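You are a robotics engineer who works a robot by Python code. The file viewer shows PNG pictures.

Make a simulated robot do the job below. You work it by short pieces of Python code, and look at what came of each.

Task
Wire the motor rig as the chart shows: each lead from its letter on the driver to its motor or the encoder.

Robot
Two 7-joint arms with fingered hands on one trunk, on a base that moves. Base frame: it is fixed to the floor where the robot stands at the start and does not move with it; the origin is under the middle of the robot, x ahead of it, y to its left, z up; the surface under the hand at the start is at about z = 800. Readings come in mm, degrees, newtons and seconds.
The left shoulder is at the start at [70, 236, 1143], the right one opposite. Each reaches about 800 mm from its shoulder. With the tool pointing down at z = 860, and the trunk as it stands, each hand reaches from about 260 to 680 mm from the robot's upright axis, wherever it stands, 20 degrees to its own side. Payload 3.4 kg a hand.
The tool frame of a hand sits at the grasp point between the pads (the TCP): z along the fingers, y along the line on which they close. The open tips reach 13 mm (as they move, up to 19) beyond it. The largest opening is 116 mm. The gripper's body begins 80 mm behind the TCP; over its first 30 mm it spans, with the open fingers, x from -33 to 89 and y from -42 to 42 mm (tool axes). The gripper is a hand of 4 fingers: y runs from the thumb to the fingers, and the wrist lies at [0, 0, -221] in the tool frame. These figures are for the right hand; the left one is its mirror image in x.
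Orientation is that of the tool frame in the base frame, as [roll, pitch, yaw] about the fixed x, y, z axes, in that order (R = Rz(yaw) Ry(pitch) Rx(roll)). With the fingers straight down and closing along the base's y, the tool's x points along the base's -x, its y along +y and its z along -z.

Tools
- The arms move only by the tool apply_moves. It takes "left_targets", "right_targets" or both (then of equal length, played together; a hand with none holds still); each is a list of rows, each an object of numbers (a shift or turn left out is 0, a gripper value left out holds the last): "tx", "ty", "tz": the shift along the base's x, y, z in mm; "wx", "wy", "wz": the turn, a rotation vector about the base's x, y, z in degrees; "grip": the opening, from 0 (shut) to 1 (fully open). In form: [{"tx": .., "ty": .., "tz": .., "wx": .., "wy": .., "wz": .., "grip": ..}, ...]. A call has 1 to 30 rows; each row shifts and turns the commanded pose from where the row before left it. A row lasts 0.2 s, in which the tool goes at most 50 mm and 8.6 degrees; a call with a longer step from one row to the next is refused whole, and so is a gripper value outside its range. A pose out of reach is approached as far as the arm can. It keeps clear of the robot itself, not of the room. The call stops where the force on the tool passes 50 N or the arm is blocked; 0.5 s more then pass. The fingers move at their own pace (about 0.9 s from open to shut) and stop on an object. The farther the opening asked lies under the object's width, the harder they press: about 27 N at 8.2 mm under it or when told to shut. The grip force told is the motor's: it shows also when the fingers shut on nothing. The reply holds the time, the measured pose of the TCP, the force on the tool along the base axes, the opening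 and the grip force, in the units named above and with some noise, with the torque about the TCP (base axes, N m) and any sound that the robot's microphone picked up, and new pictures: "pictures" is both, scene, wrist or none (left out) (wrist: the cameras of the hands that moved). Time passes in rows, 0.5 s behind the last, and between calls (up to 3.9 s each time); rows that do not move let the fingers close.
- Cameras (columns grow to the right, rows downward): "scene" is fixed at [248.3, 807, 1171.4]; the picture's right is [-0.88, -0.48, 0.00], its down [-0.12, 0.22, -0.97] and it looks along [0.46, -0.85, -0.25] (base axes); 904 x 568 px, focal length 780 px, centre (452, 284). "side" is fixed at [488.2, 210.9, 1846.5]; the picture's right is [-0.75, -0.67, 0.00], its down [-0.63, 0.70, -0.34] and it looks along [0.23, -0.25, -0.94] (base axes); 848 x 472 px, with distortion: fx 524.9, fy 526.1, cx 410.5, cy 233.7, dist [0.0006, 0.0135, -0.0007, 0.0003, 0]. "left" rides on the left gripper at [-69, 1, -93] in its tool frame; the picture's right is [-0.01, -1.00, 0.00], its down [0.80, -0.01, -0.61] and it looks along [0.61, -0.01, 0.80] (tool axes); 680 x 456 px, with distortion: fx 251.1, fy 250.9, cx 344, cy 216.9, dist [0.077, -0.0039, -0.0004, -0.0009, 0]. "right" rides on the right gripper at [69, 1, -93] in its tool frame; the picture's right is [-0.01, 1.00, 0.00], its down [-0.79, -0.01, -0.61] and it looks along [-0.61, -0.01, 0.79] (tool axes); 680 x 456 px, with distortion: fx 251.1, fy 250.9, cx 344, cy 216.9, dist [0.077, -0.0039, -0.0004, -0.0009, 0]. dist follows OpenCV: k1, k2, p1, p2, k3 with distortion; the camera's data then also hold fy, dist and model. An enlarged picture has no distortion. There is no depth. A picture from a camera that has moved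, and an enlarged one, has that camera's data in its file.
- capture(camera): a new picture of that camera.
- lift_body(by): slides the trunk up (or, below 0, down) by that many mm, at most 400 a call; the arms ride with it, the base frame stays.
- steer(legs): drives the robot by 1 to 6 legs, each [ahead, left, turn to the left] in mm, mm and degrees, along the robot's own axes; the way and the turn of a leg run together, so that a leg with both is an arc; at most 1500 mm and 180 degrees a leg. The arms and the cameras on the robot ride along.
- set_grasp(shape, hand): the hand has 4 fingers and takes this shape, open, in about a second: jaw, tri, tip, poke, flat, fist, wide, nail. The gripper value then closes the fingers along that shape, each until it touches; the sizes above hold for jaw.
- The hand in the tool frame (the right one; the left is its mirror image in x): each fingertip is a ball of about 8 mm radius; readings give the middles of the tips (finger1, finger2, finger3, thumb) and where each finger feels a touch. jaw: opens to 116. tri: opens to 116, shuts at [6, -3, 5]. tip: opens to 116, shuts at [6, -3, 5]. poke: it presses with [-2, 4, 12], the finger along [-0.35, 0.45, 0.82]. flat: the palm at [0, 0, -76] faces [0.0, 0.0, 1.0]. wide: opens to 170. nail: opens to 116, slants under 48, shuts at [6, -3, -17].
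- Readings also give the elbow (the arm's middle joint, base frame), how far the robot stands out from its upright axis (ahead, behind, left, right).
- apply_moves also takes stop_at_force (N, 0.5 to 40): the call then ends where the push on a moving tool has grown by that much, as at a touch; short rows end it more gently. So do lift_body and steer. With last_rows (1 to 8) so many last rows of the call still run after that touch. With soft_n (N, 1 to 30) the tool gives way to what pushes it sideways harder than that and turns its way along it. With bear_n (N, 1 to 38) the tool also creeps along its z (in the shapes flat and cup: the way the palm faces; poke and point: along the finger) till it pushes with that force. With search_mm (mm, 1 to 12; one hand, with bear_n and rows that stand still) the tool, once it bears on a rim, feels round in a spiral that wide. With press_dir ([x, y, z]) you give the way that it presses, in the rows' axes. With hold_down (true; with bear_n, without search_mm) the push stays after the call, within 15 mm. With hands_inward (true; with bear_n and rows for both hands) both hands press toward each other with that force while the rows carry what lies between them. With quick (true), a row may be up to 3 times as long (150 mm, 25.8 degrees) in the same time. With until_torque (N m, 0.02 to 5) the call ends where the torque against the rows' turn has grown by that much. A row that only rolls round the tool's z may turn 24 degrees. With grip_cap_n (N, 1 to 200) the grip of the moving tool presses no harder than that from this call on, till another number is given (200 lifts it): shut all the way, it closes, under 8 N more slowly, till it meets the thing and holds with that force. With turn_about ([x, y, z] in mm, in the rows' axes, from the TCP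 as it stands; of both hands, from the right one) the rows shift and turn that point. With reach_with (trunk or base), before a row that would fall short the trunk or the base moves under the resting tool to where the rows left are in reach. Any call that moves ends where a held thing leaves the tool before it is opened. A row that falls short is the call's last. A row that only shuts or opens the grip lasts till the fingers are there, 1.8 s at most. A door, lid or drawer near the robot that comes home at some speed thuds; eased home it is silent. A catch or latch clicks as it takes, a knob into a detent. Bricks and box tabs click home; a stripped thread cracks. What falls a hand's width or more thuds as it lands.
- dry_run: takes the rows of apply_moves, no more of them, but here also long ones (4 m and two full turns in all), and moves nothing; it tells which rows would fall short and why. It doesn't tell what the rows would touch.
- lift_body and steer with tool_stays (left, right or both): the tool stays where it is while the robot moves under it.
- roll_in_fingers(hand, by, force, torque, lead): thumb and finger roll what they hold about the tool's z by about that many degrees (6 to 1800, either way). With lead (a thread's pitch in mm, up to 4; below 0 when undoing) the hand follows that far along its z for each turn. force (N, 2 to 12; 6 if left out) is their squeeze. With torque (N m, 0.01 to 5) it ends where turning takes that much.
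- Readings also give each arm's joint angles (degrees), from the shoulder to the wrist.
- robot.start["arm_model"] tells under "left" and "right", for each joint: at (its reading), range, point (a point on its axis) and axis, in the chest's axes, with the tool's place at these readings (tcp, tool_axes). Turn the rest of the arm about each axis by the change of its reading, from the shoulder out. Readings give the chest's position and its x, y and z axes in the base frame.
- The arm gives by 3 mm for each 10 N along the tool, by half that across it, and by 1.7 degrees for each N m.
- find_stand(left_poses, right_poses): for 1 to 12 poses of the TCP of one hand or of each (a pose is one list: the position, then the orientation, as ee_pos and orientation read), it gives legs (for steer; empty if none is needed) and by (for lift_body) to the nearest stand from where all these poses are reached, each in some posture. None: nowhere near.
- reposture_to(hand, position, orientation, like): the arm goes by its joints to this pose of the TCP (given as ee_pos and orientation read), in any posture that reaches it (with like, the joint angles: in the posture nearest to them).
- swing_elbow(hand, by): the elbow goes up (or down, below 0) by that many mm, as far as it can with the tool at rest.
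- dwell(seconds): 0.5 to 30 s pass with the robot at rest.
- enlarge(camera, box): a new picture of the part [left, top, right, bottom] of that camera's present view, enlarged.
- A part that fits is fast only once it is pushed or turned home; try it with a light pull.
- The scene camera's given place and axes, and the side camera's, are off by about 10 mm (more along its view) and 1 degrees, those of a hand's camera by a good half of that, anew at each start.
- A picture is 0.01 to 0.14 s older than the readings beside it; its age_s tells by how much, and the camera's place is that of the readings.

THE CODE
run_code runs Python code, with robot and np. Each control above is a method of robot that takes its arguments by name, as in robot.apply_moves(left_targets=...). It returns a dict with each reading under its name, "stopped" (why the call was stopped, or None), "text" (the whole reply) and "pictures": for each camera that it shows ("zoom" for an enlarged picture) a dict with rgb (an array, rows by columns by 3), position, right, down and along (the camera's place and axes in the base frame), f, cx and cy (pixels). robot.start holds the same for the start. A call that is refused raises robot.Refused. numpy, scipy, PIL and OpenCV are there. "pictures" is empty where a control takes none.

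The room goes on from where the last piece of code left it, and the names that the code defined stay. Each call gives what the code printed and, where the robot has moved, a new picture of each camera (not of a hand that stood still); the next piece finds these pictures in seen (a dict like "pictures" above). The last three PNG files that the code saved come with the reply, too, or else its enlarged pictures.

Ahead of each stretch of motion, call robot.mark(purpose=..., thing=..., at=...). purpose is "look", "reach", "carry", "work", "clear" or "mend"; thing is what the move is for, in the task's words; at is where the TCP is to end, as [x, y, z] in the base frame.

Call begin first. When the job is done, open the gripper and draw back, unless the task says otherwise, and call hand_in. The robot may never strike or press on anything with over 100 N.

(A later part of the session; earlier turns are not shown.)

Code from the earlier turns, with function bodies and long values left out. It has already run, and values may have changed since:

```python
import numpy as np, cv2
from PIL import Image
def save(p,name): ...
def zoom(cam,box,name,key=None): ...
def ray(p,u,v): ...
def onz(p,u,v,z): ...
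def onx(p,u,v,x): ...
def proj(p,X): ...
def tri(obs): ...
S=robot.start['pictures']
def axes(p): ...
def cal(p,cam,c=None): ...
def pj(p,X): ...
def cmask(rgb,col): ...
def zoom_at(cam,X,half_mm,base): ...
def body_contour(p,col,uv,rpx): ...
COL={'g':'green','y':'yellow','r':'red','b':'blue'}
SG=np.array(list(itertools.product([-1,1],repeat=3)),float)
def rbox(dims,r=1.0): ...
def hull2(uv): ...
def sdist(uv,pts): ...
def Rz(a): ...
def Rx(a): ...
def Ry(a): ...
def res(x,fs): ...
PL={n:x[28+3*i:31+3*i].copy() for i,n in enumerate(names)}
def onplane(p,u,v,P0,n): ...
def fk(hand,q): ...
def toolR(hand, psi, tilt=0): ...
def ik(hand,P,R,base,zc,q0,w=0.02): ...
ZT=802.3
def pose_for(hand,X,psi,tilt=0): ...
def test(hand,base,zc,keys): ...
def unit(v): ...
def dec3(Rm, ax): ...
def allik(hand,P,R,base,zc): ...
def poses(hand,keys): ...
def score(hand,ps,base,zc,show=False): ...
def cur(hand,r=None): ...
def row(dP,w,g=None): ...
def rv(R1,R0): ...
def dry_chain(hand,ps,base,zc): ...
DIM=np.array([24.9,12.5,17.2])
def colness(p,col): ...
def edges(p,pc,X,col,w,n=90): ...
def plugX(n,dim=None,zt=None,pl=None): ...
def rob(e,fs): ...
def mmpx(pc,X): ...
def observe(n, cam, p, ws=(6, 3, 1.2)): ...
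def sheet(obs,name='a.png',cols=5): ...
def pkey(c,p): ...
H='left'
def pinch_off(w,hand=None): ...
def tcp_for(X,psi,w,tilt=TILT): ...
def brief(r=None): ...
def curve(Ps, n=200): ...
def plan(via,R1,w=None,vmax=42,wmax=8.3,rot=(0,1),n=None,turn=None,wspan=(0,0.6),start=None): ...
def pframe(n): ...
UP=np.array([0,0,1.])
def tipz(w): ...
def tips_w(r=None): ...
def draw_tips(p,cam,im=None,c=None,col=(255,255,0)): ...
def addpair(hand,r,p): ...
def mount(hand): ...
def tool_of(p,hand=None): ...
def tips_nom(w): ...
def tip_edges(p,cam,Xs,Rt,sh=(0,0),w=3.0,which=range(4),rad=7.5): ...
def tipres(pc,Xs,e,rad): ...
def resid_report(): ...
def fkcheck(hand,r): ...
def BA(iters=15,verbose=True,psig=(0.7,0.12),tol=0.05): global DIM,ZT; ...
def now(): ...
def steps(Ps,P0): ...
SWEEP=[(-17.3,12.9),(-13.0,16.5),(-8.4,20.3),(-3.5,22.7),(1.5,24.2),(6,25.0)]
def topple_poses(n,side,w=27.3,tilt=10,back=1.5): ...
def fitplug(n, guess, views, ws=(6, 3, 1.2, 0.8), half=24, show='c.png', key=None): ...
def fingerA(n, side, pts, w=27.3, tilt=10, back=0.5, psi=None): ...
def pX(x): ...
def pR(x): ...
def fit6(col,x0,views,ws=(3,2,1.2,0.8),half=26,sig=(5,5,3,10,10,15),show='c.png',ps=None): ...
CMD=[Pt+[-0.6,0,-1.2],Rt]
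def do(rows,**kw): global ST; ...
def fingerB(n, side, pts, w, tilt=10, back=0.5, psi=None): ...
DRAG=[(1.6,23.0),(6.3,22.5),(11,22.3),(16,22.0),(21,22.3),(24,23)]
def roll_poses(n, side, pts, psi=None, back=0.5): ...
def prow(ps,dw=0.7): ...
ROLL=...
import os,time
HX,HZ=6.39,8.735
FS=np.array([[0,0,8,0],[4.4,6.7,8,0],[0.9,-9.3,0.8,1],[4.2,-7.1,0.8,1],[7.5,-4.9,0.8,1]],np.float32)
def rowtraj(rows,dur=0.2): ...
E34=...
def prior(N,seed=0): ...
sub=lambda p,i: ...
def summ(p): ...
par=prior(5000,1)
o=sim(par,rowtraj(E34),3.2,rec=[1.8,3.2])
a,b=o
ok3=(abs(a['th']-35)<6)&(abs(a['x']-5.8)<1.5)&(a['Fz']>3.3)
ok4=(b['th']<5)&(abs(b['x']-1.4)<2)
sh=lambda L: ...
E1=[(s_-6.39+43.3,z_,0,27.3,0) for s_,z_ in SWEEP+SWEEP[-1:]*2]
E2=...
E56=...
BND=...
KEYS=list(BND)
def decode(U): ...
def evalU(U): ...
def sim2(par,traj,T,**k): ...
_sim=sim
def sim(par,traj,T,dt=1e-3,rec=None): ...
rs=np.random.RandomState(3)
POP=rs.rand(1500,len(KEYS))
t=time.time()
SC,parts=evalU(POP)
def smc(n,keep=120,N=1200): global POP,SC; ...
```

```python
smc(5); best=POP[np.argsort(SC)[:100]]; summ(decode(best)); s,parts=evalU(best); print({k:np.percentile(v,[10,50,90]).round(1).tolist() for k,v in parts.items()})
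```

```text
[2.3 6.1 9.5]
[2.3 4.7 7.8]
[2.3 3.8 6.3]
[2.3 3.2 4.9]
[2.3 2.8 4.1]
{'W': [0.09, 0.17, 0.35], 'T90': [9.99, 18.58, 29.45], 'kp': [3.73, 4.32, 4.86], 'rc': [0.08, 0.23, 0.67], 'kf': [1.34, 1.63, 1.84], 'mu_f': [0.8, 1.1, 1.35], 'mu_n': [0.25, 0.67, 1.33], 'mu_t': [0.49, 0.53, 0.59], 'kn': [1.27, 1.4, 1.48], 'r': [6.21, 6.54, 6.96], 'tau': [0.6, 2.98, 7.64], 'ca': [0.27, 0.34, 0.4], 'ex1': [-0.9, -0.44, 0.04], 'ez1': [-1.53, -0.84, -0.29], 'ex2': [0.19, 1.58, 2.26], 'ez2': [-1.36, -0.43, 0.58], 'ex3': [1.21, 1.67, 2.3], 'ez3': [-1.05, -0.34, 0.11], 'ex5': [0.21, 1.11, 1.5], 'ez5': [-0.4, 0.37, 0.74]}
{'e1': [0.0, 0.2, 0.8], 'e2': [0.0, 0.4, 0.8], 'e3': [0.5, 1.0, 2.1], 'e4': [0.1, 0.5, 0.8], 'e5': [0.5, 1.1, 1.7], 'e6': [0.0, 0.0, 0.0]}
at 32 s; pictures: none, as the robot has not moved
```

```python
POST=decode(best)
def draw(n,seed,wide=1.0):
    r=np.random.RandomState(seed); i=r.randint(100,size=n); p={k:POST[k][i].copy() for k in KEYS[:12]}
    p['mu_t']=np.clip(p['mu_t']+0.05*wide*r.randn(n),0.35,0.9); p['T90']*=np.exp(0.25*wide*r.randn(n)); p['kf']*=np.exp(0.15*wide*r.randn(n))
    p['r']=np.clip(p['r']+0.3*wide*r.randn(n),6,8); p['mu_f']=np.clip(p['mu_f']+0.1*wide*r.randn(n),0.7,1.6); p['kp']*=np.exp(-0.2*wide*abs(r.randn(n)))
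    p['ex']=0.8+1.1*wide*r.permutation(np.linspace(-1.6,1.6,n)); p['ez']=0.7*wide*r.permutation(np.linspace(-1.6,1.6,n)); return p
def run_knots(Kn,p,dur=0.25,rec=None):
    # Kn: (pop,knots,4); then squeeze and lift
    P,n=len(Kn),len(p['W']); first=Kn[:,:1].copy(); first[:,:,1]=28; last=Kn[:,-1:]; lift=last.copy(); lift[:,:,1]+=6
    A=np.concatenate([first,Kn,last,lift,lift],1); sq=np.zeros(A.shape[:2]+(1,)); sq[:,-3:]=7; A=np.concatenate([A,sq],2)
    A=np.repeat(A,n,0).transpose(1,2,0); pp={k:np.tile(v,P) for k,v in p.items()}; T=dur*(len(A)-1)
    o=sim(pp,rowtraj(A,dur),T,rec=rec or [T]); return [{k:v.reshape(P,n) for k,v in q.items()} for q in o]
def kcost(Kn,p):
    o=run_knots(Kn,p)[-1]; line=np.degrees(np.arctan2(o['Az']-o['Bz'],o['Ax']-o['Bx'])); al=90-o['th']-Kn[:,-1,2][:,None]
    off=(o['Az']+o['Bz'])/2-o['z']
    c=np.minimum((abs(al)/22)**1.5,2.5)+np.minimum(np.maximum(abs(off)-3.5,0)/2,1.5)+np.maximum(o['fmax']-14,0)/15
    sm=(np.diff(Kn,2,axis=1)**2*[1/150,1/150,1/600,1/200]).sum((1,2))/4
    r=np.radians(Kn[...,2]); bx=Kn[...,0]-(Kn[...,3]+16)*np.cos(r); bz=Kn[...,1]-(Kn[...,3]+16)*np.sin(r); le=r+np.radians(33)
    nb=np.maximum(9-((bx+40)*np.cos(le)+(bz+1-17.5)*np.sin(le)),0).max(1)/12
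    return np.nan_to_num(c,nan=4).mean(1)+sm+nb,al,off
seeds={'s1':[(0,22,15,11),(2,19,17,11),(5,18,19,12),(8,17,19,12),(11,15,14,12),(14,12,7,12),(17,9.5,0,12)],
 's2':[(-2,22,10,14),(0,19.5,14,16),(3,19,18,16),(6,18,20,16),(9,16,15,14),(12,13,8,13),(15,9.5,0,13)],
 's3':[(-3,22,0,4),(0,20,0,3),(3,20,0,3),(7,20,8,4),(10,18,18,8),(14,14,10,11),(18,9.5,0,13)],
 's4':[(0,22,25,8),(2,19,25,8),(4,18,25,8),(7,17,22,8),(10,14,14,8),(13,11,5,9),(16,9,0,10)]}
p=draw(24,0); Kn=np.array(list(seeds.values()),float); t=time.time(); c,al,off=kcost(Kn,p); print(time.time()-t,c)
for k,a_,o_ in zip(seeds,al,off): print(k,np.sort(a_).round().astype(int).tolist())
LO=np.array([-8,6,-12,0.5]); HI=np.array([28,27,32,24])
class CEM:
    def __init__(s,m): s.m=np.array(m,float); s.sd=np.ones_like(s.m)*[2,1.5,5,3]; s.it=0
    def step(s,pop=110,n=20):
        z=rs.randn(pop,*s.m.shape); z=0.6*z+0.8*np.cumsum(rs.randn(pop,*s.m.shape),1)/np.sqrt(np.arange(1,len(s.m)+1))[:,None]
        Kn=np.clip(s.m+z*s.sd,LO,HI); Kn[0]=s.m; Kn[:,-1,2]=np.clip(Kn[:,-1,2],-3,3); s.it+=1
        c,al,off=kcost(Kn,draw(n,s.it)); i=np.argsort(c)[:14]; w=np.log(15/np.arange(1,15)); w/=w.sum()
        new=np.tensordot(w,Kn[i],1); s.sd=np.maximum(0.75*s.sd+0.25*np.sqrt(np.tensordot(w,(Kn[i]-s.m)**2,1)),[.3,.25,.8,.4]); s.m=new
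        return round(float(c[0]),2),round(float(c[i[0]]),2)
OPT={k:CEM(v) for k,v in seeds.items()}
t=time.time()
for k in OPT: print(k,[OPT[k].step() for _ in range(4)],time.time()-t)
```

```text
1.81488037109375 [1.2 1.  2.7 4.1]
s1 [9, 10, 10, 10, 11, 11, 11, 11, 11, 12, 12, 13, 13, 13, 14, 14, 15, 17, 17, 23, 33, 43, 45, 90]
s2 [5, 6, 6, 7, 7, 7, 8, 9, 9, 9, 9, 9, 10, 10, 11, 11, 13, 13, 13, 15, 15, 16, 21, 22]
s3 [4, 10, 11, 12, 12, 14, 26, 36, 38, 39, 41, 42, 43, 44, 51, 53, 87, 89, 89, 89, 90, 90, 90, 90]
s4 [38, 38, 39, 40, 40, 40, 41, 41, 41, 42, 42, 42, 42, 42, 43, 43, 44, 44, 44, 44, 44, 45, 45, 90]
s1 [(1.5, 0.92), (0.8, 0.8), (0.64, 0.58), (0.48, 0.48)] 32.74367666244507
s2 [(1.07, 1.07), (0.73, 0.49), (0.45, 0.45), (0.39, 0.39)] 66.69558763504028
s3 [(2.71, 1.03), (1.07, 0.87), (0.71, 0.63), (0.42, 0.42)] 98.9566285610199
s4 [(4.13, 1.13), (0.72, 0.72), (0.59, 0.59), (0.48, 0.48)] 129.8090078830719
at 32 s; pictures: none, as the robot has not moved
```

```python
t=time.time()
for k in ['s2','s3']: print(k,[OPT[k].step() for _ in range(9)],time.time()-t)
p=draw(80,999,1.3); Kn=np.array([OPT[k].m for k in OPT]); c,al,off=kcost(Kn,p)
for k,c_,a_,o_ in zip(OPT,c,al,off): print(k,c_.round(2),OPT[k].m.round(1).tolist(),'\n  alpha',np.percentile(a_,[0,5,25,50,75,90,95,100]).round(),'off',np.percentile(o_,[5,50,95]))
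```

```text
s2 [(0.32, 0.32), (0.27, 0.27), (0.26, 0.26), (0.21, 0.21), (0.19, 0.19), (0.21, 0.21), (0.18, 0.18), (0.21, 0.21), (0.17, 0.17)] 85.74847650527954
s3 [(0.41, 0.37), (0.39, 0.39), (0.3, 0.29), (0.23, 0.23), (0.24, 0.24), (0.24, 0.24), (0.22, 0.22), (0.23, 0.23), (0.18, 0.18)] 157.3437922000885
s1 0.31 [[-3.8, 22.1, 6.7, 10.1], [1.1, 17.9, 10.7, 10.3], [5.0, 17.1, 15.3, 10.0], [7.9, 15.2, 13.5, 11.3], [9.9, 13.1, 9.6, 11.3], [12.6, 10.7, 4.2, 9.8], [15.1, 6.9, -0.1, 10.0]] 
  alpha [ 0.  2.  4.  6.  9. 11. 14. 18.] off [1.8 2.8 3.9]
s2 0.2 [[-4.2, 21.3, 1.7, 9.1], [-0.4, 19.1, 4.5, 9.9], [3.3, 18.2, 8.1, 10.4], [5.8, 15.9, 8.3, 10.5], [7.7, 13.0, 6.7, 10.6], [10.2, 10.1, 3.4, 9.5], [14.0, 6.6, 1.5, 8.8]] 
  alpha [-0.  1.  3.  4.  7.  9. 11. 16.] off [1.8 2.8 4.1]
s3 0.25 [[-5.6, 21.2, 0.3, 4.0], [-1.3, 20.6, 2.2, 5.4], [2.4, 19.4, 5.0, 6.6], [5.7, 18.4, 8.6, 8.1], [9.0, 15.9, 9.5, 10.0], [12.7, 12.0, 5.0, 10.0], [16.4, 6.2, 1.6, 11.1]] 
  alpha [ 0.  1.  3.  4.  7. 11. 14. 85.] off [1.5 3.2 3.8]
s4 0.49 [[-1.7, 22.1, 30.5, 2.7], [2.1, 19.3, 23.6, 6.1], [5.2, 17.7, 19.8, 8.4], [7.6, 15.5, 18.2, 9.8], [9.2, 12.9, 10.4, 8.8], [12.2, 10.2, 4.2, 9.7], [15.3, 6.7, 0.6, 12.0]] 
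  alpha [ 1.  2.  3.  6.  9. 11. 15. 39.] off [2.1 2.8 3.8]
at 32 s; pictures: none, as the robot has not moved
```

```python
K0=np.array([(-4,21.3,3,10),(-0.3,18.8,6,10),(3.5,17.8,9.5,10),(6.2,15.7,10,10),(8.3,13,7.5,10),(11,10.2,3.6,10),(14.3,6.7,0,10)],float)
var={'base':K0,'rho0':K0*[1,1,0,1],'rho1.5':K0*[1,1,1.5,1],'x-2':K0+[-2,0,0,0],'x+2':K0+[2,0,0,0],'z+1.5':K0+[0,1.5,0,0],'z-1.5':K0+[0,-1.5,0,0],'w+3':K0+[0,0,0,3],'w-3':K0+[0,0,0,-3]}
p=draw(80,77,1.2); c,al,off=kcost(np.array(list(var.values())),p)
for k,c_,a_,o_ in zip(var,c,al,off): print(k,c_.round(2),np.percentile(a_,[0,25,50,75,90,95,100]).round(),'off',np.percentile(o_,[5,50,95]))
for nm,ch in [('T small',dict(T90=0.25)),('mu_t 1.6x',dict(mu_t=1.6)),('mu_t .7x',dict(mu_t=0.7)),('mu_f .7x',dict(mu_f=0.7))]:
    q=dict(p); 
    for k,v in ch.items(): q[k]=q[k]*v
    c,al,off=kcost(K0[None],q); print(nm,np.percentile(al,[0,25,50,75,90,95,100]).round())
for q,t_ in zip(run_knots(K0[None],p,rec=list(np.arange(1,11)*0.25)),range(10)):
    print(t_,{k:np.percentile(q[k],[10,50,90]).round(1).tolist() for k in('th','x','Fx','Fz','Ax','Az','Bz')})
```

```text
base 0.24 [ 0.  4.  6.  9. 11. 13. 16.] off [2.  2.9 4.1]
rho0 1.23 [  1.   4.  10.  88.  89.  89. 114.] off [-0.2  2.8  4.7]
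rho1.5 0.31 [ 0.  4.  6. 10. 13. 14. 16.] off [1.7 2.7 4.1]
x-2 0.3 [ 1.  3.  5.  8. 11. 13. 20.] off [2.  3.3 4.1]
x+2 0.34 [ 2.  6.  7. 10. 13. 15. 36.] off [1.8 2.5 3.8]
z+1.5 0.47 [ 1.  4.  6.  9. 13. 15. 39.] off [2.4 3.5 5.3]
z-1.5 0.22 [-0.  3.  6.  9. 12. 13. 14.] off [1.5 2.4 3.7]
w+3 0.66 [ 1. 11. 15. 17. 18. 19. 21.] off [0.2 1.2 2.5]
w-3 1.13 [ 1.  4.  7. 26. 32. 35. 37.] off [2.6 4.  6.9]
T small [-1.  1.  1.  2.  4.  4.  5.]
mu_t 1.6x [ 1.  4.  6.  9. 13. 15. 23.]
mu_t .7x [ 1.  4.  6. 11. 35. 43. 90.]
mu_f .7x [-0.  5.  9. 12. 15. 17. 21.]
0 {'th': [-0.2, 1.4, 2.9], 'x': [-1.4, -0.1, 0.2], 'Fx': [0.6, 1.5, 2.0], 'Fz': [3.7, 8.5, 10.9], 'Ax': [-5.4, -3.2, -1.4], 'Az': [22.4, 24.5, 25.2], 'Bz': [20.8, 22.3, 23.1]}
1 {'th': [5.1, 7.4, 12.9], 'x': [-0.4, 0.8, 1.2], 'Fx': [0.0, 0.4, 1.0], 'Fz': [5.2, 9.0, 12.2], 'Ax': [-3.5, -1.1, 1.3], 'Az': [21.0, 22.9, 24.1], 'Bz': [17.6, 18.9, 20.2]}
2 {'th': [19.9, 38.2, 46.4], 'x': [3.0, 4.9, 7.4], 'Fx': [0.6, 2.0, 3.2], 'Fz': [4.4, 6.6, 8.9], 'Ax': [3.4, 7.5, 9.5], 'Az': [19.3, 20.4, 22.3], 'Bz': [14.7, 15.8, 17.5]}
3 {'th': [45.2, 53.2, 60.5], 'x': [5.1, 7.5, 9.3], 'Fx': [0.3, 2.4, 3.5], 'Fz': [3.5, 5.9, 8.2], 'Ax': [10.0, 11.5, 13.1], 'Az': [16.5, 17.8, 19.6], 'Bz': [12.0, 13.2, 14.7]}
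4 {'th': [59.0, 71.2, 83.4], 'x': [3.9, 6.6, 10.1], 'Fx': [0.2, 1.5, 3.1], 'Fz': [2.4, 3.9, 7.3], 'Ax': [11.3, 13.2, 15.7], 'Az': [13.2, 14.4, 15.7], 'Bz': [9.9, 11.2, 12.6]}
5 {'th': [71.1, 80.5, 88.9], 'x': [4.4, 7.1, 9.1], 'Fx': [-1.2, 0.2, 1.7], 'Fz': [2.9, 4.6, 7.5], 'Ax': [12.7, 14.8, 17.0], 'Az': [10.7, 11.2, 12.7], 'Bz': [9.3, 9.8, 11.4]}
6 {'th': [79.1, 84.9, 89.2], 'x': [4.9, 7.6, 10.0], 'Fx': [-3.1, -1.5, -0.3], 'Fz': [6.8, 9.2, 10.9], 'Ax': [13.5, 15.9, 18.3], 'Az': [9.3, 9.4, 9.7], 'Bz': [8.7, 9.1, 9.5]}
7 {'th': [80.2, 85.3, 89.1], 'x': [5.1, 8.1, 10.3], 'Fx': [-2.1, -0.8, 0.4], 'Fz': [5.1, 7.3, 9.2], 'Ax': [12.0, 15.1, 17.3], 'Az': [9.3, 9.5, 9.8], 'Bz': [9.0, 9.3, 9.6]}
8 {'th': [79.0, 84.2, 87.6], 'x': [6.7, 8.4, 10.1], 'Fx': [-0.0, -0.0, -0.0], 'Fz': [-0.4, -0.2, -0.1], 'Ax': [13.0, 14.9, 16.8], 'Az': [11.8, 12.7, 13.8], 'Bz': [11.4, 12.4, 13.4]}
9 {'th': [79.0, 84.2, 87.6], 'x': [6.7, 8.3, 10.1], 'Fx': [-0.0, -0.0, -0.0], 'Fz': [-0.3, -0.2, -0.1], 'Ax': [13.0, 14.9, 16.8], 'Az': [11.7, 12.7, 13.8], 'Bz': [11.3, 12.4, 13.4]}
at 32 s; pictures: none, as the robot has not moved
```

```python
WR=10.5
P,R=CMD; PL['y1d']=np.array([683.3,-231.5,-83.3])
ps=[(P,R,19),(P+UP*7,R,20),(P+UP*15,R,19)]+roll_poses('y1d',1,[(3,30.5,1,14,7),(-3.6,30.5,3,WR,8)],back=2)
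robot.mark(purpose='mend',thing='yellow lead',at=ps[-1][0].round().tolist())
do(prow(ps)); brief()
ob=fitplug('y1d',PL['y1d'],['left','scene'],ws=(4,2,1.2,0.8))
```

```text
actual-cmd [-0.98, -0.46, -0.99] [-0.48, 0.04, 0.28] reading-actual [1.4, -1.1, 0.2]
t 34.5 stopped None | tcp [ 670.2 -214.4  838.3] ori [-177.0, 7.5, -82.6] | pinch [ 673.  -232.5  832.9] w 11.8 gf 0.1 F [0.2, 0.3, 0.5] M [0.0, -0.02, -0.02]
  q [82.7, 41.5, -93.4, 85.5, -96.9, 89.2, 97.6] elbow [632.6, 59.5, 1107.6] tips [[-19.4, 8.9, 2.4], [18.5, 8.3, 3.0], [19.1, -8.8, 2.9], [-18.8, -12.3, 3.0]]
   ["left joints allow a turn about the tool's z of: [270.0, -70.0]"]
y1d [ 680.5 -232.8  -84. ] [('left', 48, 0.07), ('scene', 16, 0.14)]
at 34 s; pictures: scene, left, side, c.png
```

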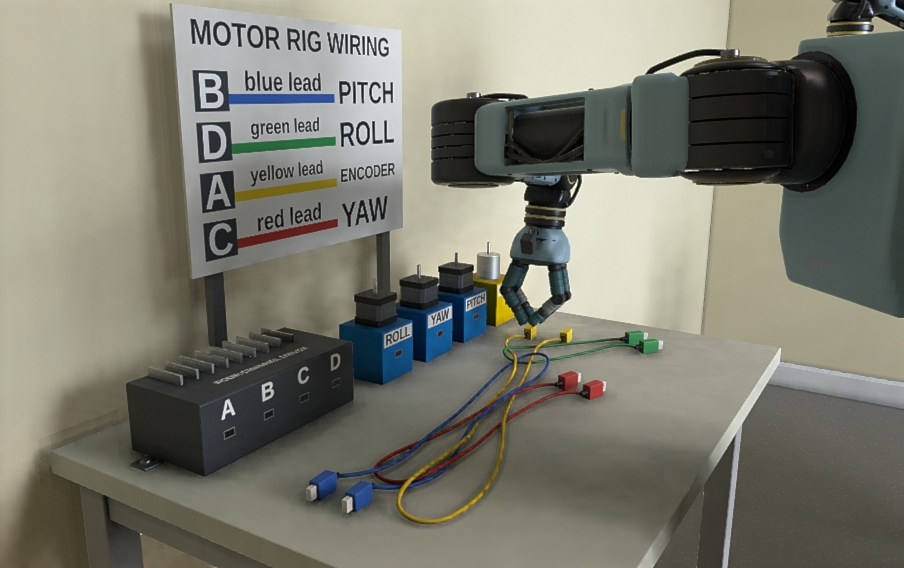

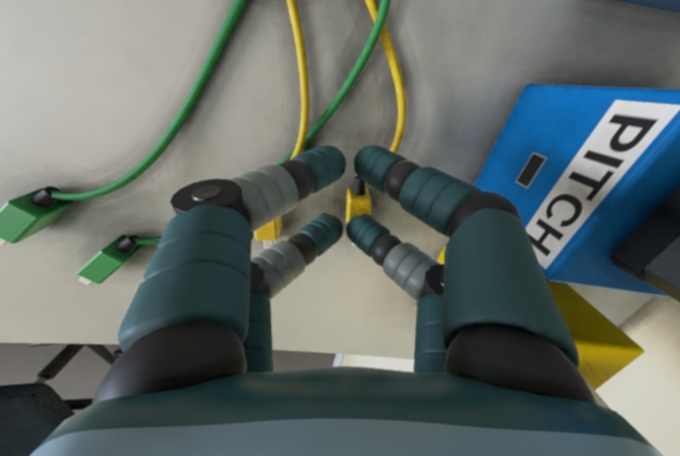

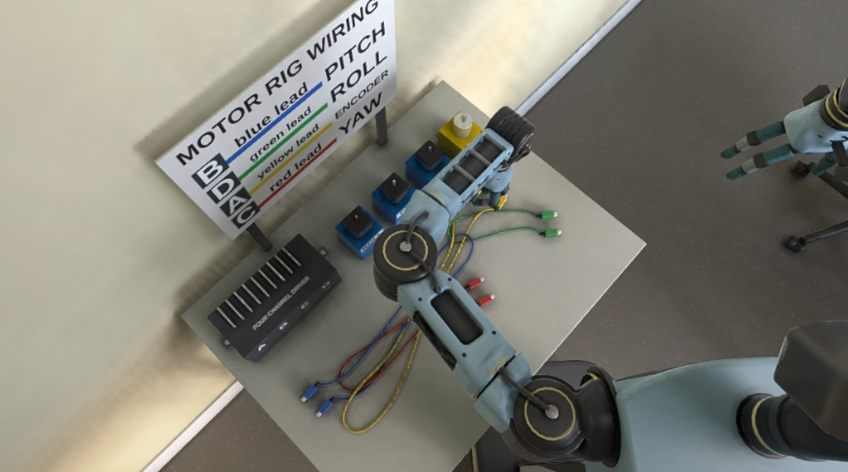

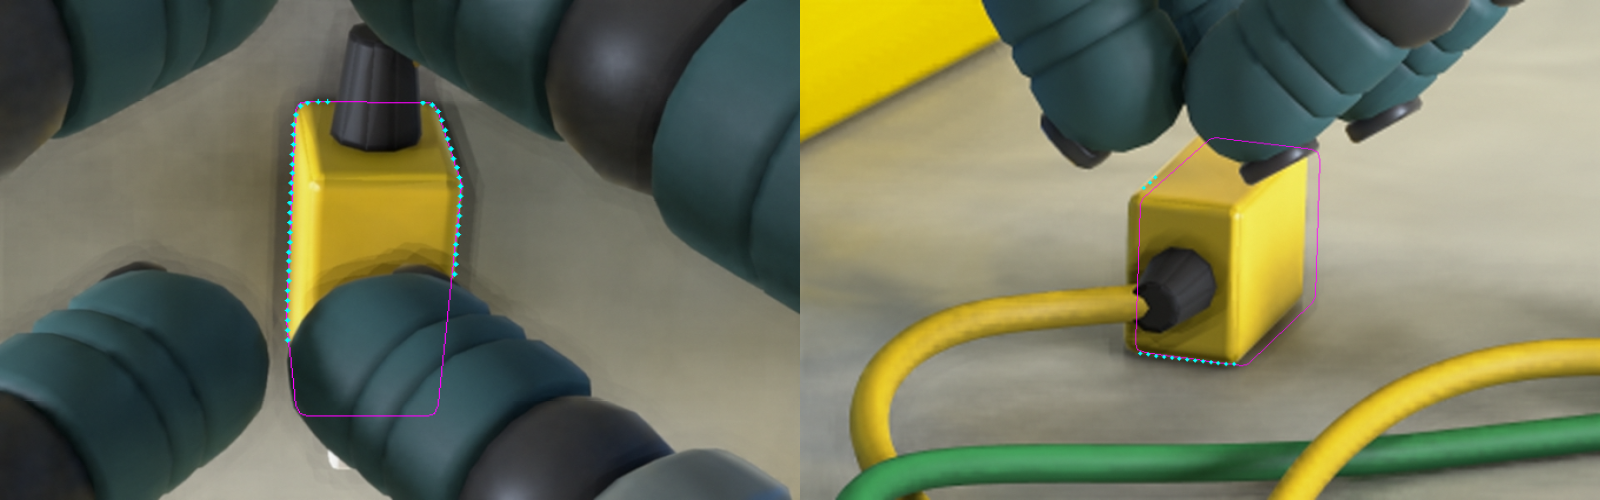

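```python
ST=robot.dwell(seconds=0.5); brief()
ob=fitplug('y1d',PL['y1d'],['left','scene'],ws=(3,2,1.2,0.8)); print(now()[0]-CMD[0])
```

```text
t 35.0 stopped None | tcp [ 670.  -214.5  838.1] ori [-177.1, 7.6, -82.7] | pinch [ 671.7 -233.1  831. ] w 11.3 gf 0.1 F [-1.1, 0.1, 0.0] M [0.01, 0.0, 0.01]
  q [82.7, 41.5, -93.4, 85.5, -96.8, 89.2, 97.6] elbow [632.6, 59.5, 1107.6] tips [[-18.6, 13.4, 4.2], [19.8, 13.9, 4.8], [19.1, -12.0, 4.2], [-19.5, -14.4, 5.4]]
   ['left_mean force: [0.07, 0.13, 0.02]']
y1d [ 680.6 -232.9  -84. ] [('left', 61, 0.07), ('scene', 28, 0.19)]
[-1.2 -0.6 -1.1]
at 35 s; pictures: scene, side, c.png
```

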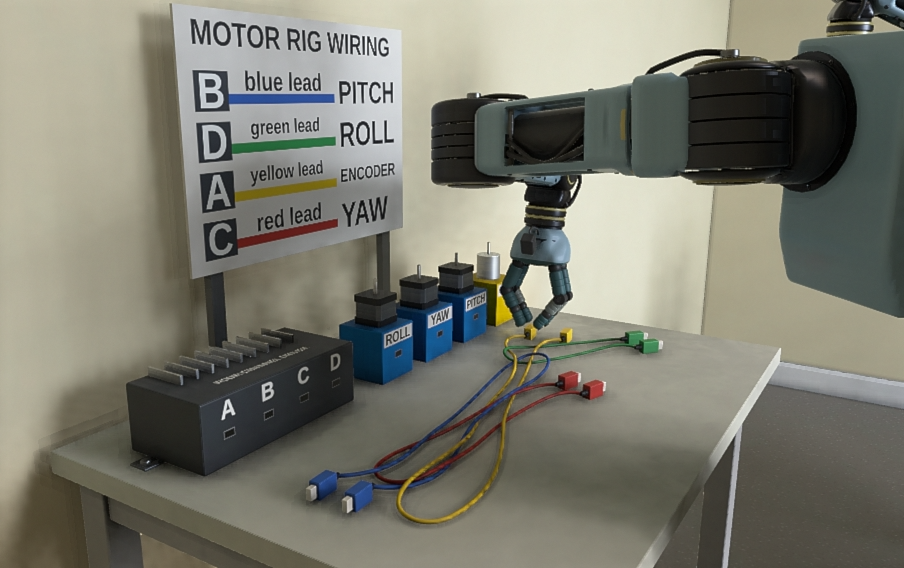

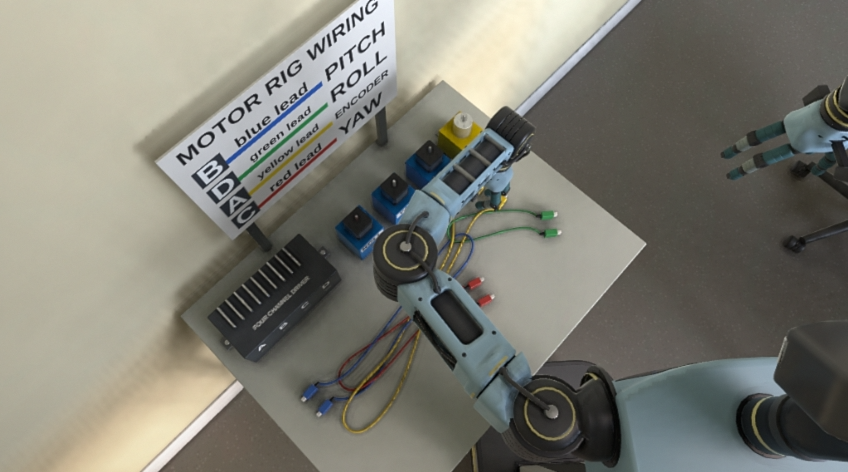

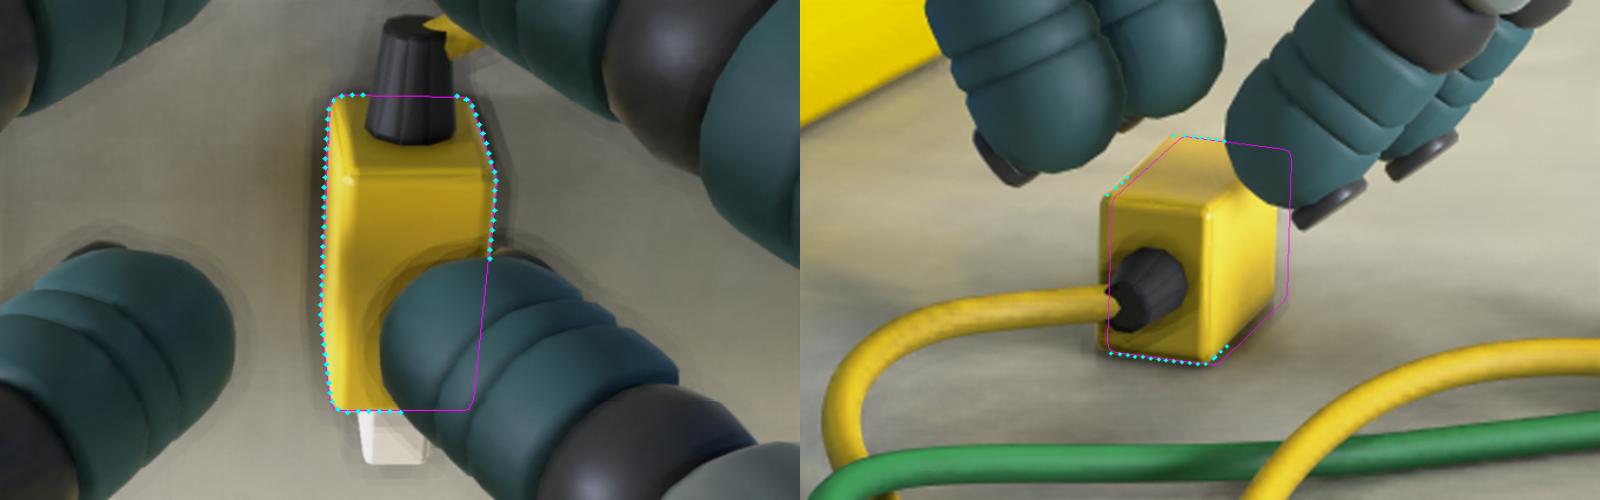

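```python
def stroke(n,side,psi=None,back=2):
    K=K0*[1,1,1.2,1]; t=np.linspace(0,6,9); Kf=np.stack([np.interp(t,np.arange(7),K[:,j]) for j in range(3)],1)
    pts=[(-3.6,27.5,3.6,WR,8),(-3.6,24.3,3.6,WR,8)]+[(x_+0.39,z_,r_,WR,tl) for (x_,z_,r_),tl in zip(Kf,np.linspace(8,5,9))]
    return [(P,R,None) for P,R,w in roll_poses(n,side,pts,psi=psi,back=back)]
ps=stroke('y1d',1)
robot.mark(purpose='work',thing='yellow lead',at=ps[-1][0].round().tolist())
do(prow(ps)+[row([0,0,0],[0,0,0])]*2); brief()
p=zoom_at('scene',[688,-232,812],30,S['scene']); save(p,'a.png')
p=zoom('left',[280,150,420,270],'b.png')
```

```text
actual-cmd [1.01, -0.86, 0.81] [-0.29, -0.06, 0.4] reading-actual [-1.1, -0.1, -1.2]
t 38.1 stopped None | tcp [ 685.8 -212.7  814.7] ori [-179.9, 4.8, -83.6] | pinch [ 688.1 -231.4  808.2] w 11.0 gf 0.0 F [0.8, 0.4, 3.2] M [-0.04, -0.05, 0.02]
  q [80.6, 42.8, -94.0, 81.6, -95.4, 83.4, 91.7] elbow [635.9, 64.9, 1097.8] tips [[-18.6, 13.4, 4.2], [19.8, 13.9, 4.8], [18.8, -14.3, 5.1], [-19.5, -14.4, 5.4]]
   ['left_mean force: [0.85, -0.23, 6.45]', 'left_touch: [-, [22.1, 11.4, 10.7], [21.0, -11.0, 8.1], -]', "left joints allow a turn about the tool's z of: [260.0, -80.0]"]
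at 38 s; pictures: scene, left, side, a.png, b.png
```

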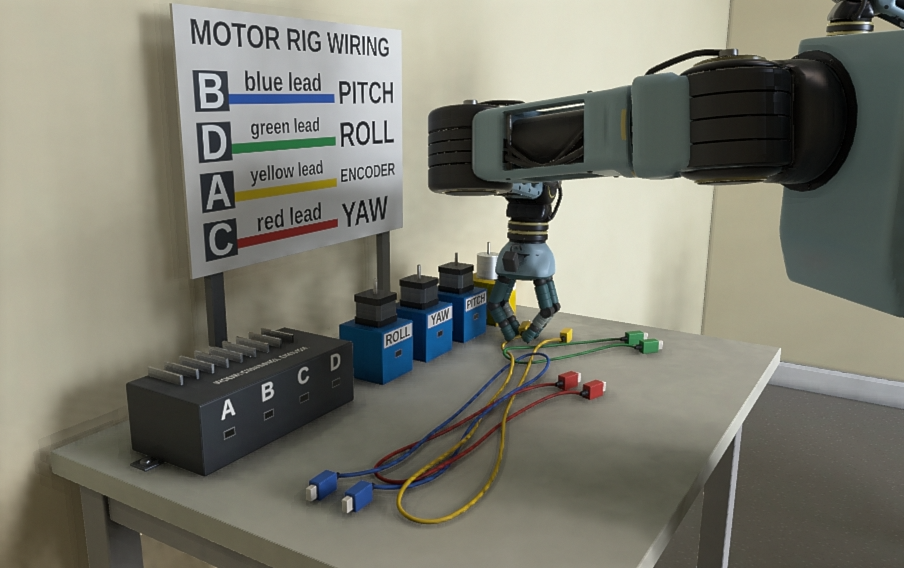

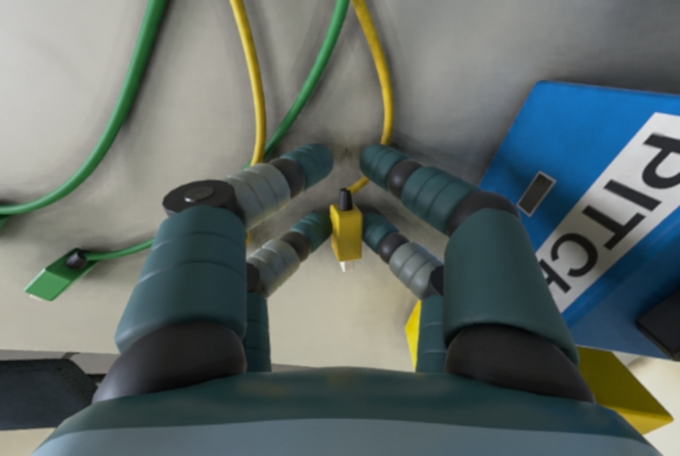

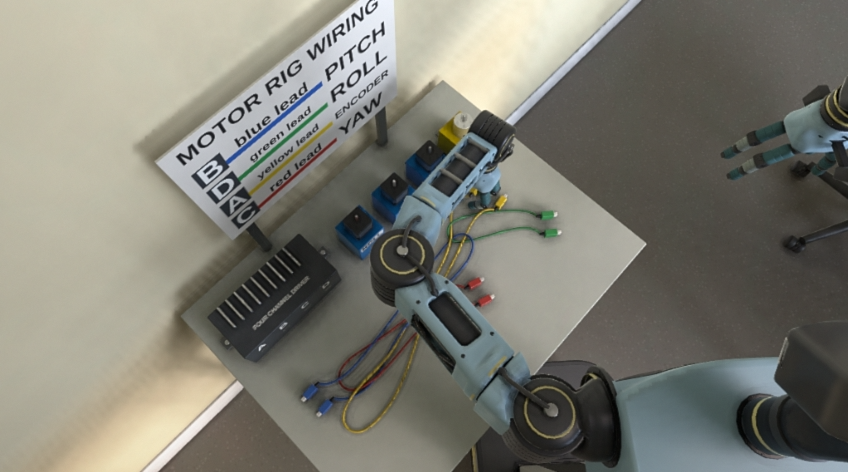

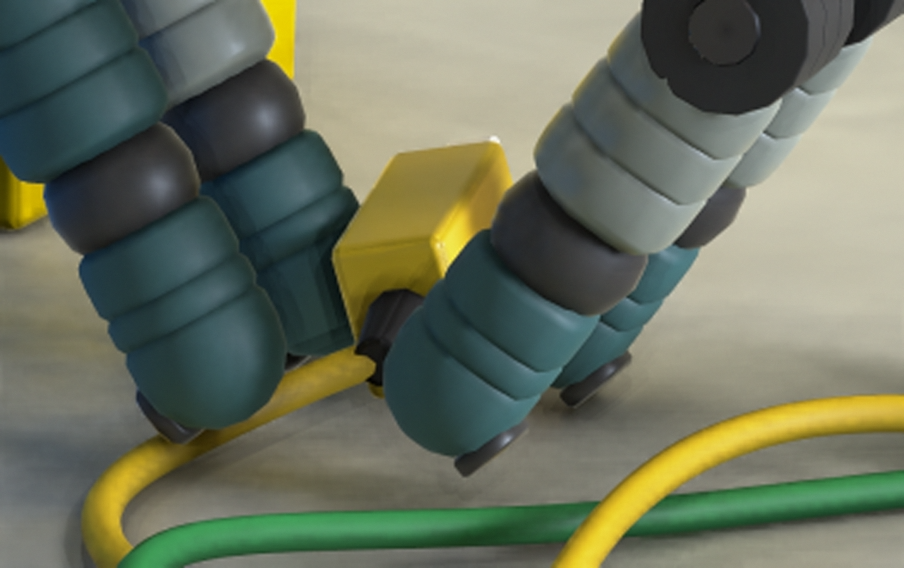

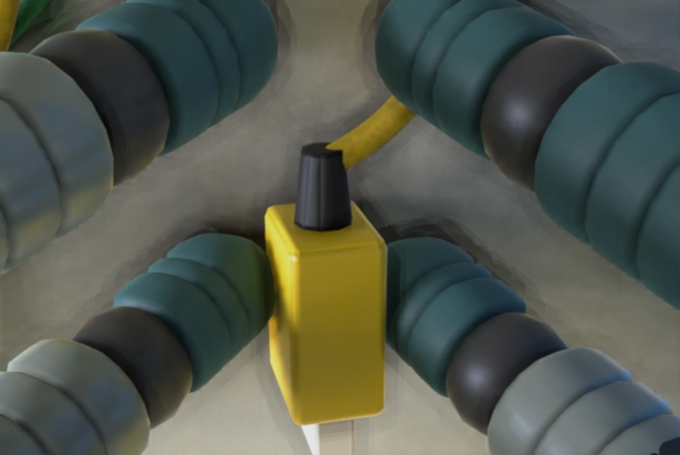

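```python
P,R=CMD; c,a,l=pframe('y1d'); PL['y1e']=np.array([675,-233,-84.]); Q=P-13*l+UP*3
ps=[(P+UP*3,R,None),(P-6.5*l+UP*3,R,None),(Q,R,None),(Q,R,20),(Q+UP*6,R,20),(Q+UP*15,R,20),(Q+UP*21-4*l,R,WR)]+[(P_,R_,None) for P_,R_,_ in roll_poses('y1e',1,[(-2.5,31,3.6,WR,8)],back=2)]
robot.mark(purpose='mend',thing='yellow lead',at=ps[-1][0].round().tolist())
do(prow(ps)+[row([0,0,0],[0,0,0])]*2); brief()
ob=fitplug('y1e',PL['y1e'],['left','scene'],ws=(5,3,2,1.2,0.8))
```

```text
actual-cmd [0.01, -1.32, -0.43] [0.06, -0.06, 0.32] reading-actual [0.0, 0.3, -0.2]
t 40.6 stopped None | tcp [ 662.8 -215.1  838.8] ori [-176.2, 8.1, -83.2] | pinch [ 664.6 -233.   832.6] w 11.1 gf 0.0 F [0.3, -0.3, 0.6] M [0.02, -0.03, 0.0]
  q [83.5, 41.0, -94.6, 86.9, -97.0, 89.4, 99.0] elbow [635.4, 55.2, 1110.6] tips [[-18.6, 13.4, 4.2], [18.6, 13.9, 3.4], [18.7, -12.8, 3.8], [-18.9, -13.0, 5.3]]
   ['left_mean force: [-0.04, 0.04, 0.15]', "left joints allow a turn about the tool's z of: [270.0, -70.0]"]
y1e [ 675.4 -233.6  -88.3] [('left', 60, 0.06), ('scene', 74, 0.13)]
at 41 s; pictures: scene, left, side, c.png
```

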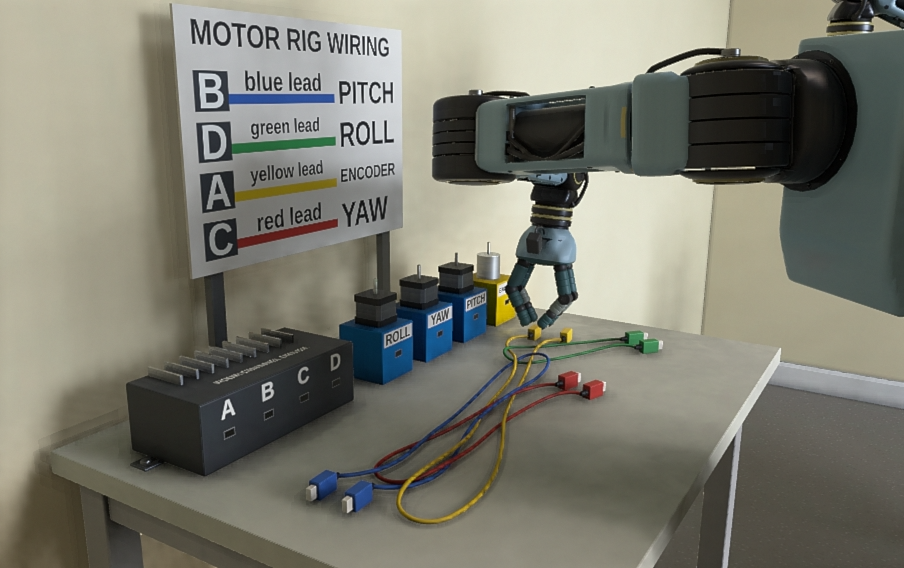

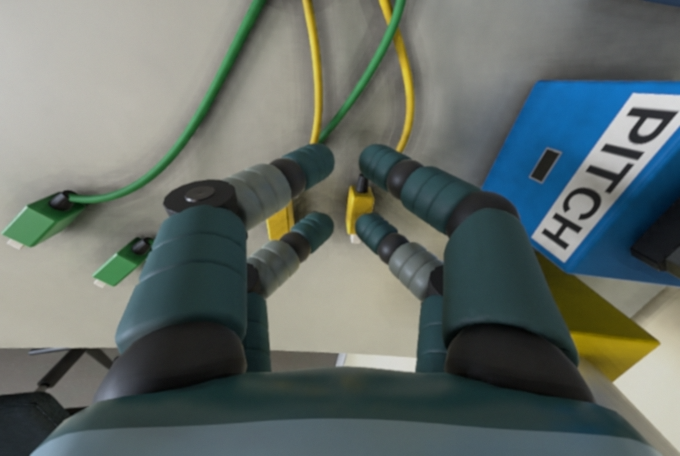

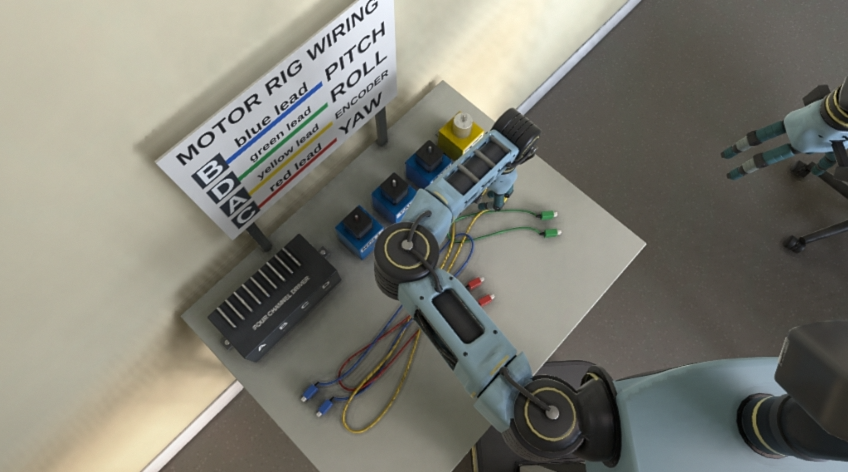

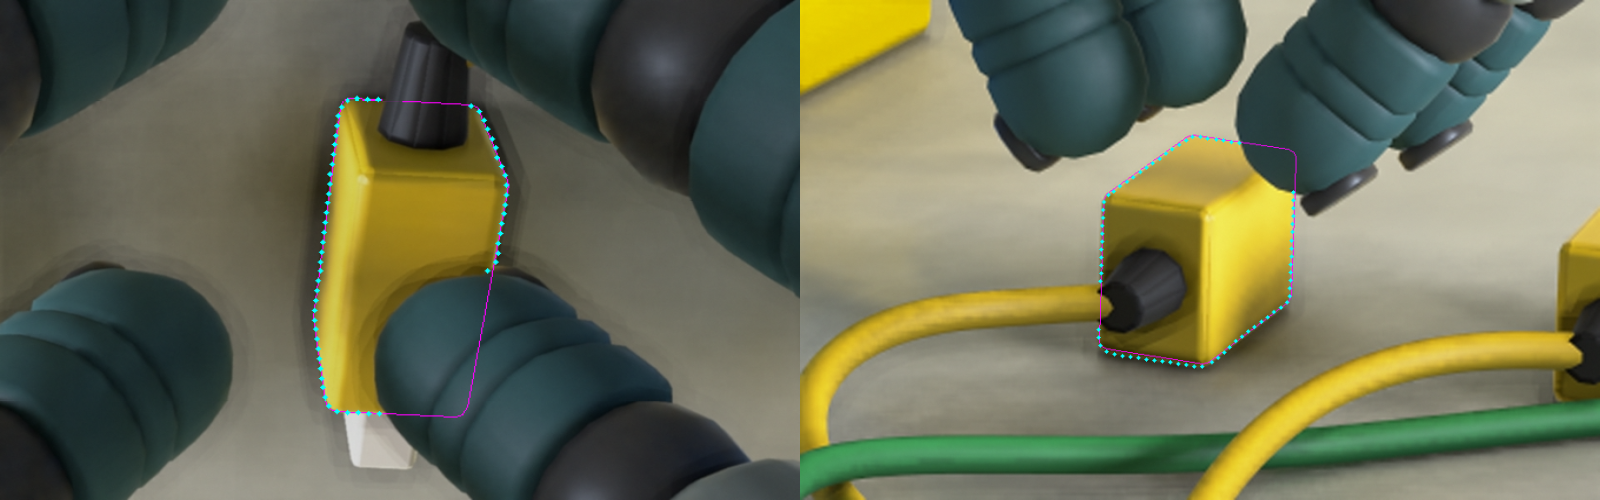

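```python
def maskfit(col,cands,ps):
    sc=np.zeros(len(cands))
    for c,p in ps:
        pc=cal(p,c); rgb=np.asarray(p['rgb']).astype(np.uint8)[::4,::4]; m=cmask(rgb,col)>0
        r=mmpx(pc,cands[0][:3])/4; k=max(3,int(5.5*r))|1
        m=cv2.morphologyEx(m.astype(np.uint8),cv2.MORPH_OPEN,cv2.getStructuringElement(cv2.MORPH_ELLIPSE,(k,k)))>0
        hs=cv2.cvtColor(rgb,cv2.COLOR_RGB2HSV).astype(int); occ=((abs(hs[...,0]-92)<12)&(hs[...,1]>60))|(hs[...,2]<70)|(cmask(rgb,col)>0)
        val=np.where(m,1.0,np.where(occ,-0.08,-1.0))
        for i,x in enumerate(cands):
            im=np.zeros(m.shape,np.uint8); cv2.fillConvexPoly(im,cv2.convexHull((pj(pc,(SG*[DIM[0],DIM[2],DIM[1]]/2*0.98)@pR(x).T+x[:3])/4).round().astype(np.int32)),1)
            sc[i]+=val[im>0].sum()/r**2*(1 if c==H else 0.6)
    return cands[int(sc.argmax())]
FR=[]
def state(n,side,views=('scene',),show='c.png'):
    c,a,l=pframe(n); Pt,Rt=now(); ctr=c+side*l*6+UP*10
    ps=[(cm,zoom_at(cm,ctr,24,robot.capture(camera=cm)['pictures'][cm])) for cm in (H,)+tuple(views)]
    cands=[]
    for th in range(0,100,8):
        t=np.radians(th); hz=HX*abs(np.sin(t))+HZ*abs(np.cos(t))
        for s_ in np.arange(-4,19,1.5):
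            for da in (-1.5,0,1.5): cands.append(np.array([*(c+side*l*s_+a*da+UP*hz),PL[n][2],0,side*(90-th)]))
    x=maskfit(COL[n[0]],cands,ps); x=fit6(COL[n[0]],x,None,ws=(2,1.5,1.0,0.7),ps=ps,show=show,sig=(3,3,2,8,6,8))
    f=lambda X:np.array([(X-c)@l*side-HX,X[2]-ZT]); ft=np.array(ST[H+'_fingertips'])@Rt.T+Pt; iA,iB=((2,1) if side>0 else (1,2))
    th=90-side*x[5]; t=np.radians(th); ce=f(x[:3]); O=ce+np.array([HX*np.cos(t)-HZ*np.sin(t),-HX*np.sin(t)-HZ*np.cos(t)])
    A=f(ft[iA]); u=(A-O)@[-np.cos(t),np.sin(t)]; dn=(A-O)@[np.sin(t),np.cos(t)]-2*HZ; F=np.array(ST.get(H+'_mean force',ST[H+'_force']))
    tc=ST.get(H+'_touch'); tc=[None if (tc is None or tc[i] is None or isinstance(tc[i],str)) else f(Pt+Rt@np.array(tc[i])).round(1).tolist() for i in (iA,iB)]
    print(f'  theta {th:.0f} O {O} A {A} u {u:.1f} dn {dn:.1f} B {f(ft[iB])} F lat {F@l*side:.1f} z {F[2]:.1f} inst {np.array(ST[H+"_force"])@l*side:.1f},{ST[H+"_force"][2]} touch {tc} gf {ST[H+"_grip_force"]}')
    FR.append(np.array(Image.open(show))); return th,O,A,x
def frames(name='a.png',k=4):
    im=np.vstack([cv2.resize(f,(1200,390),interpolation=cv2.INTER_AREA) for f in FR[-k:]]); Image.fromarray(im).save(name)
STILL=[row([0,0,0],[0,0,0])]
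def go(n,side,pts,back=2,w=False,still=1):
    ps=roll_poses(n,side,[(x_+0.39,z_,r_,w_,t_) for x_,z_,r_,w_,t_ in pts],back=back)
    do(prow([(P,R,w_ if w else None) for P,R,w_ in ps])+STILL*still)
robot.mark(purpose='work',thing='yellow lead',at=roll_poses('y1e',1,[(14.7,6.7,0,WR,5)])[0][0].round().tolist())
for pts in ([(-3.5,26.5,3.6,WR,8),(-3.5,22,3.6,WR,8)],[(-0.3,20.3,7,WR,8)],[(2.5,19,10,WR,8)]):
    go('y1e',1,pts); th,O,A,x=state('y1e',1)
    if abs(O[0])>2.5: break
frames(k=3)
```

```text
actual-cmd [0.39, 1.74, 2.53] [0.0, -0.2, 0.14] reading-actual [0.3, -1.2, -0.2]
plug [ 675.2 -231.1  811.   -88.5   -1.5   89.7] shift [0.6 0.1] [('left', 58), ('scene', 37)]
  theta 0 O [-0.2  0.6] A [-3.5 25.9] u 3.5 dn 7.8 B [-30.2  22.3] F lat 1.4 z 6.0 inst 1.4,6.0 touch [[-1.5, 15.9], None] gf 0.0
actual-cmd [1.26, 0.07, 2.86] [-0.48, -0.11, 0.25] reading-actual [0.3, -1.4, 0.9]
plug [ 680.2 -231.6  812.7  -87.9    0.7   55.9] shift [-0.1  0. ] [('left', 62), ('scene', 54)]
  theta 34 O [-1.1  0.2] A [ 4.8 23.9] u 8.3 dn 5.4 B [-25.9  19.4] F lat 1.9 z 6.3 inst 1.9,6.3 touch [[4.6, 15.0], None] gf 0.0
actual-cmd [1.16, -0.81, 3.45] [-0.42, -0.26, 0.41] reading-actual [0.4, 1.1, 0.2]
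plug [ 680.1 -232.8  812.9  -87.9    0.3   57.2] shift [-0.3  0.5] [('left', 64), ('scene', 48)]
  theta 33 O [-1.   0.5] A [ 5.2 23.7] u 7.4 dn 5.5 B [-22.9  17.5] F lat 2.3 z 7.6 inst 2.3,7.6 touch [[5.6, 15.4], None] gf 0.1
at 44 s; pictures: scene, left, side, c.png, a.png
```

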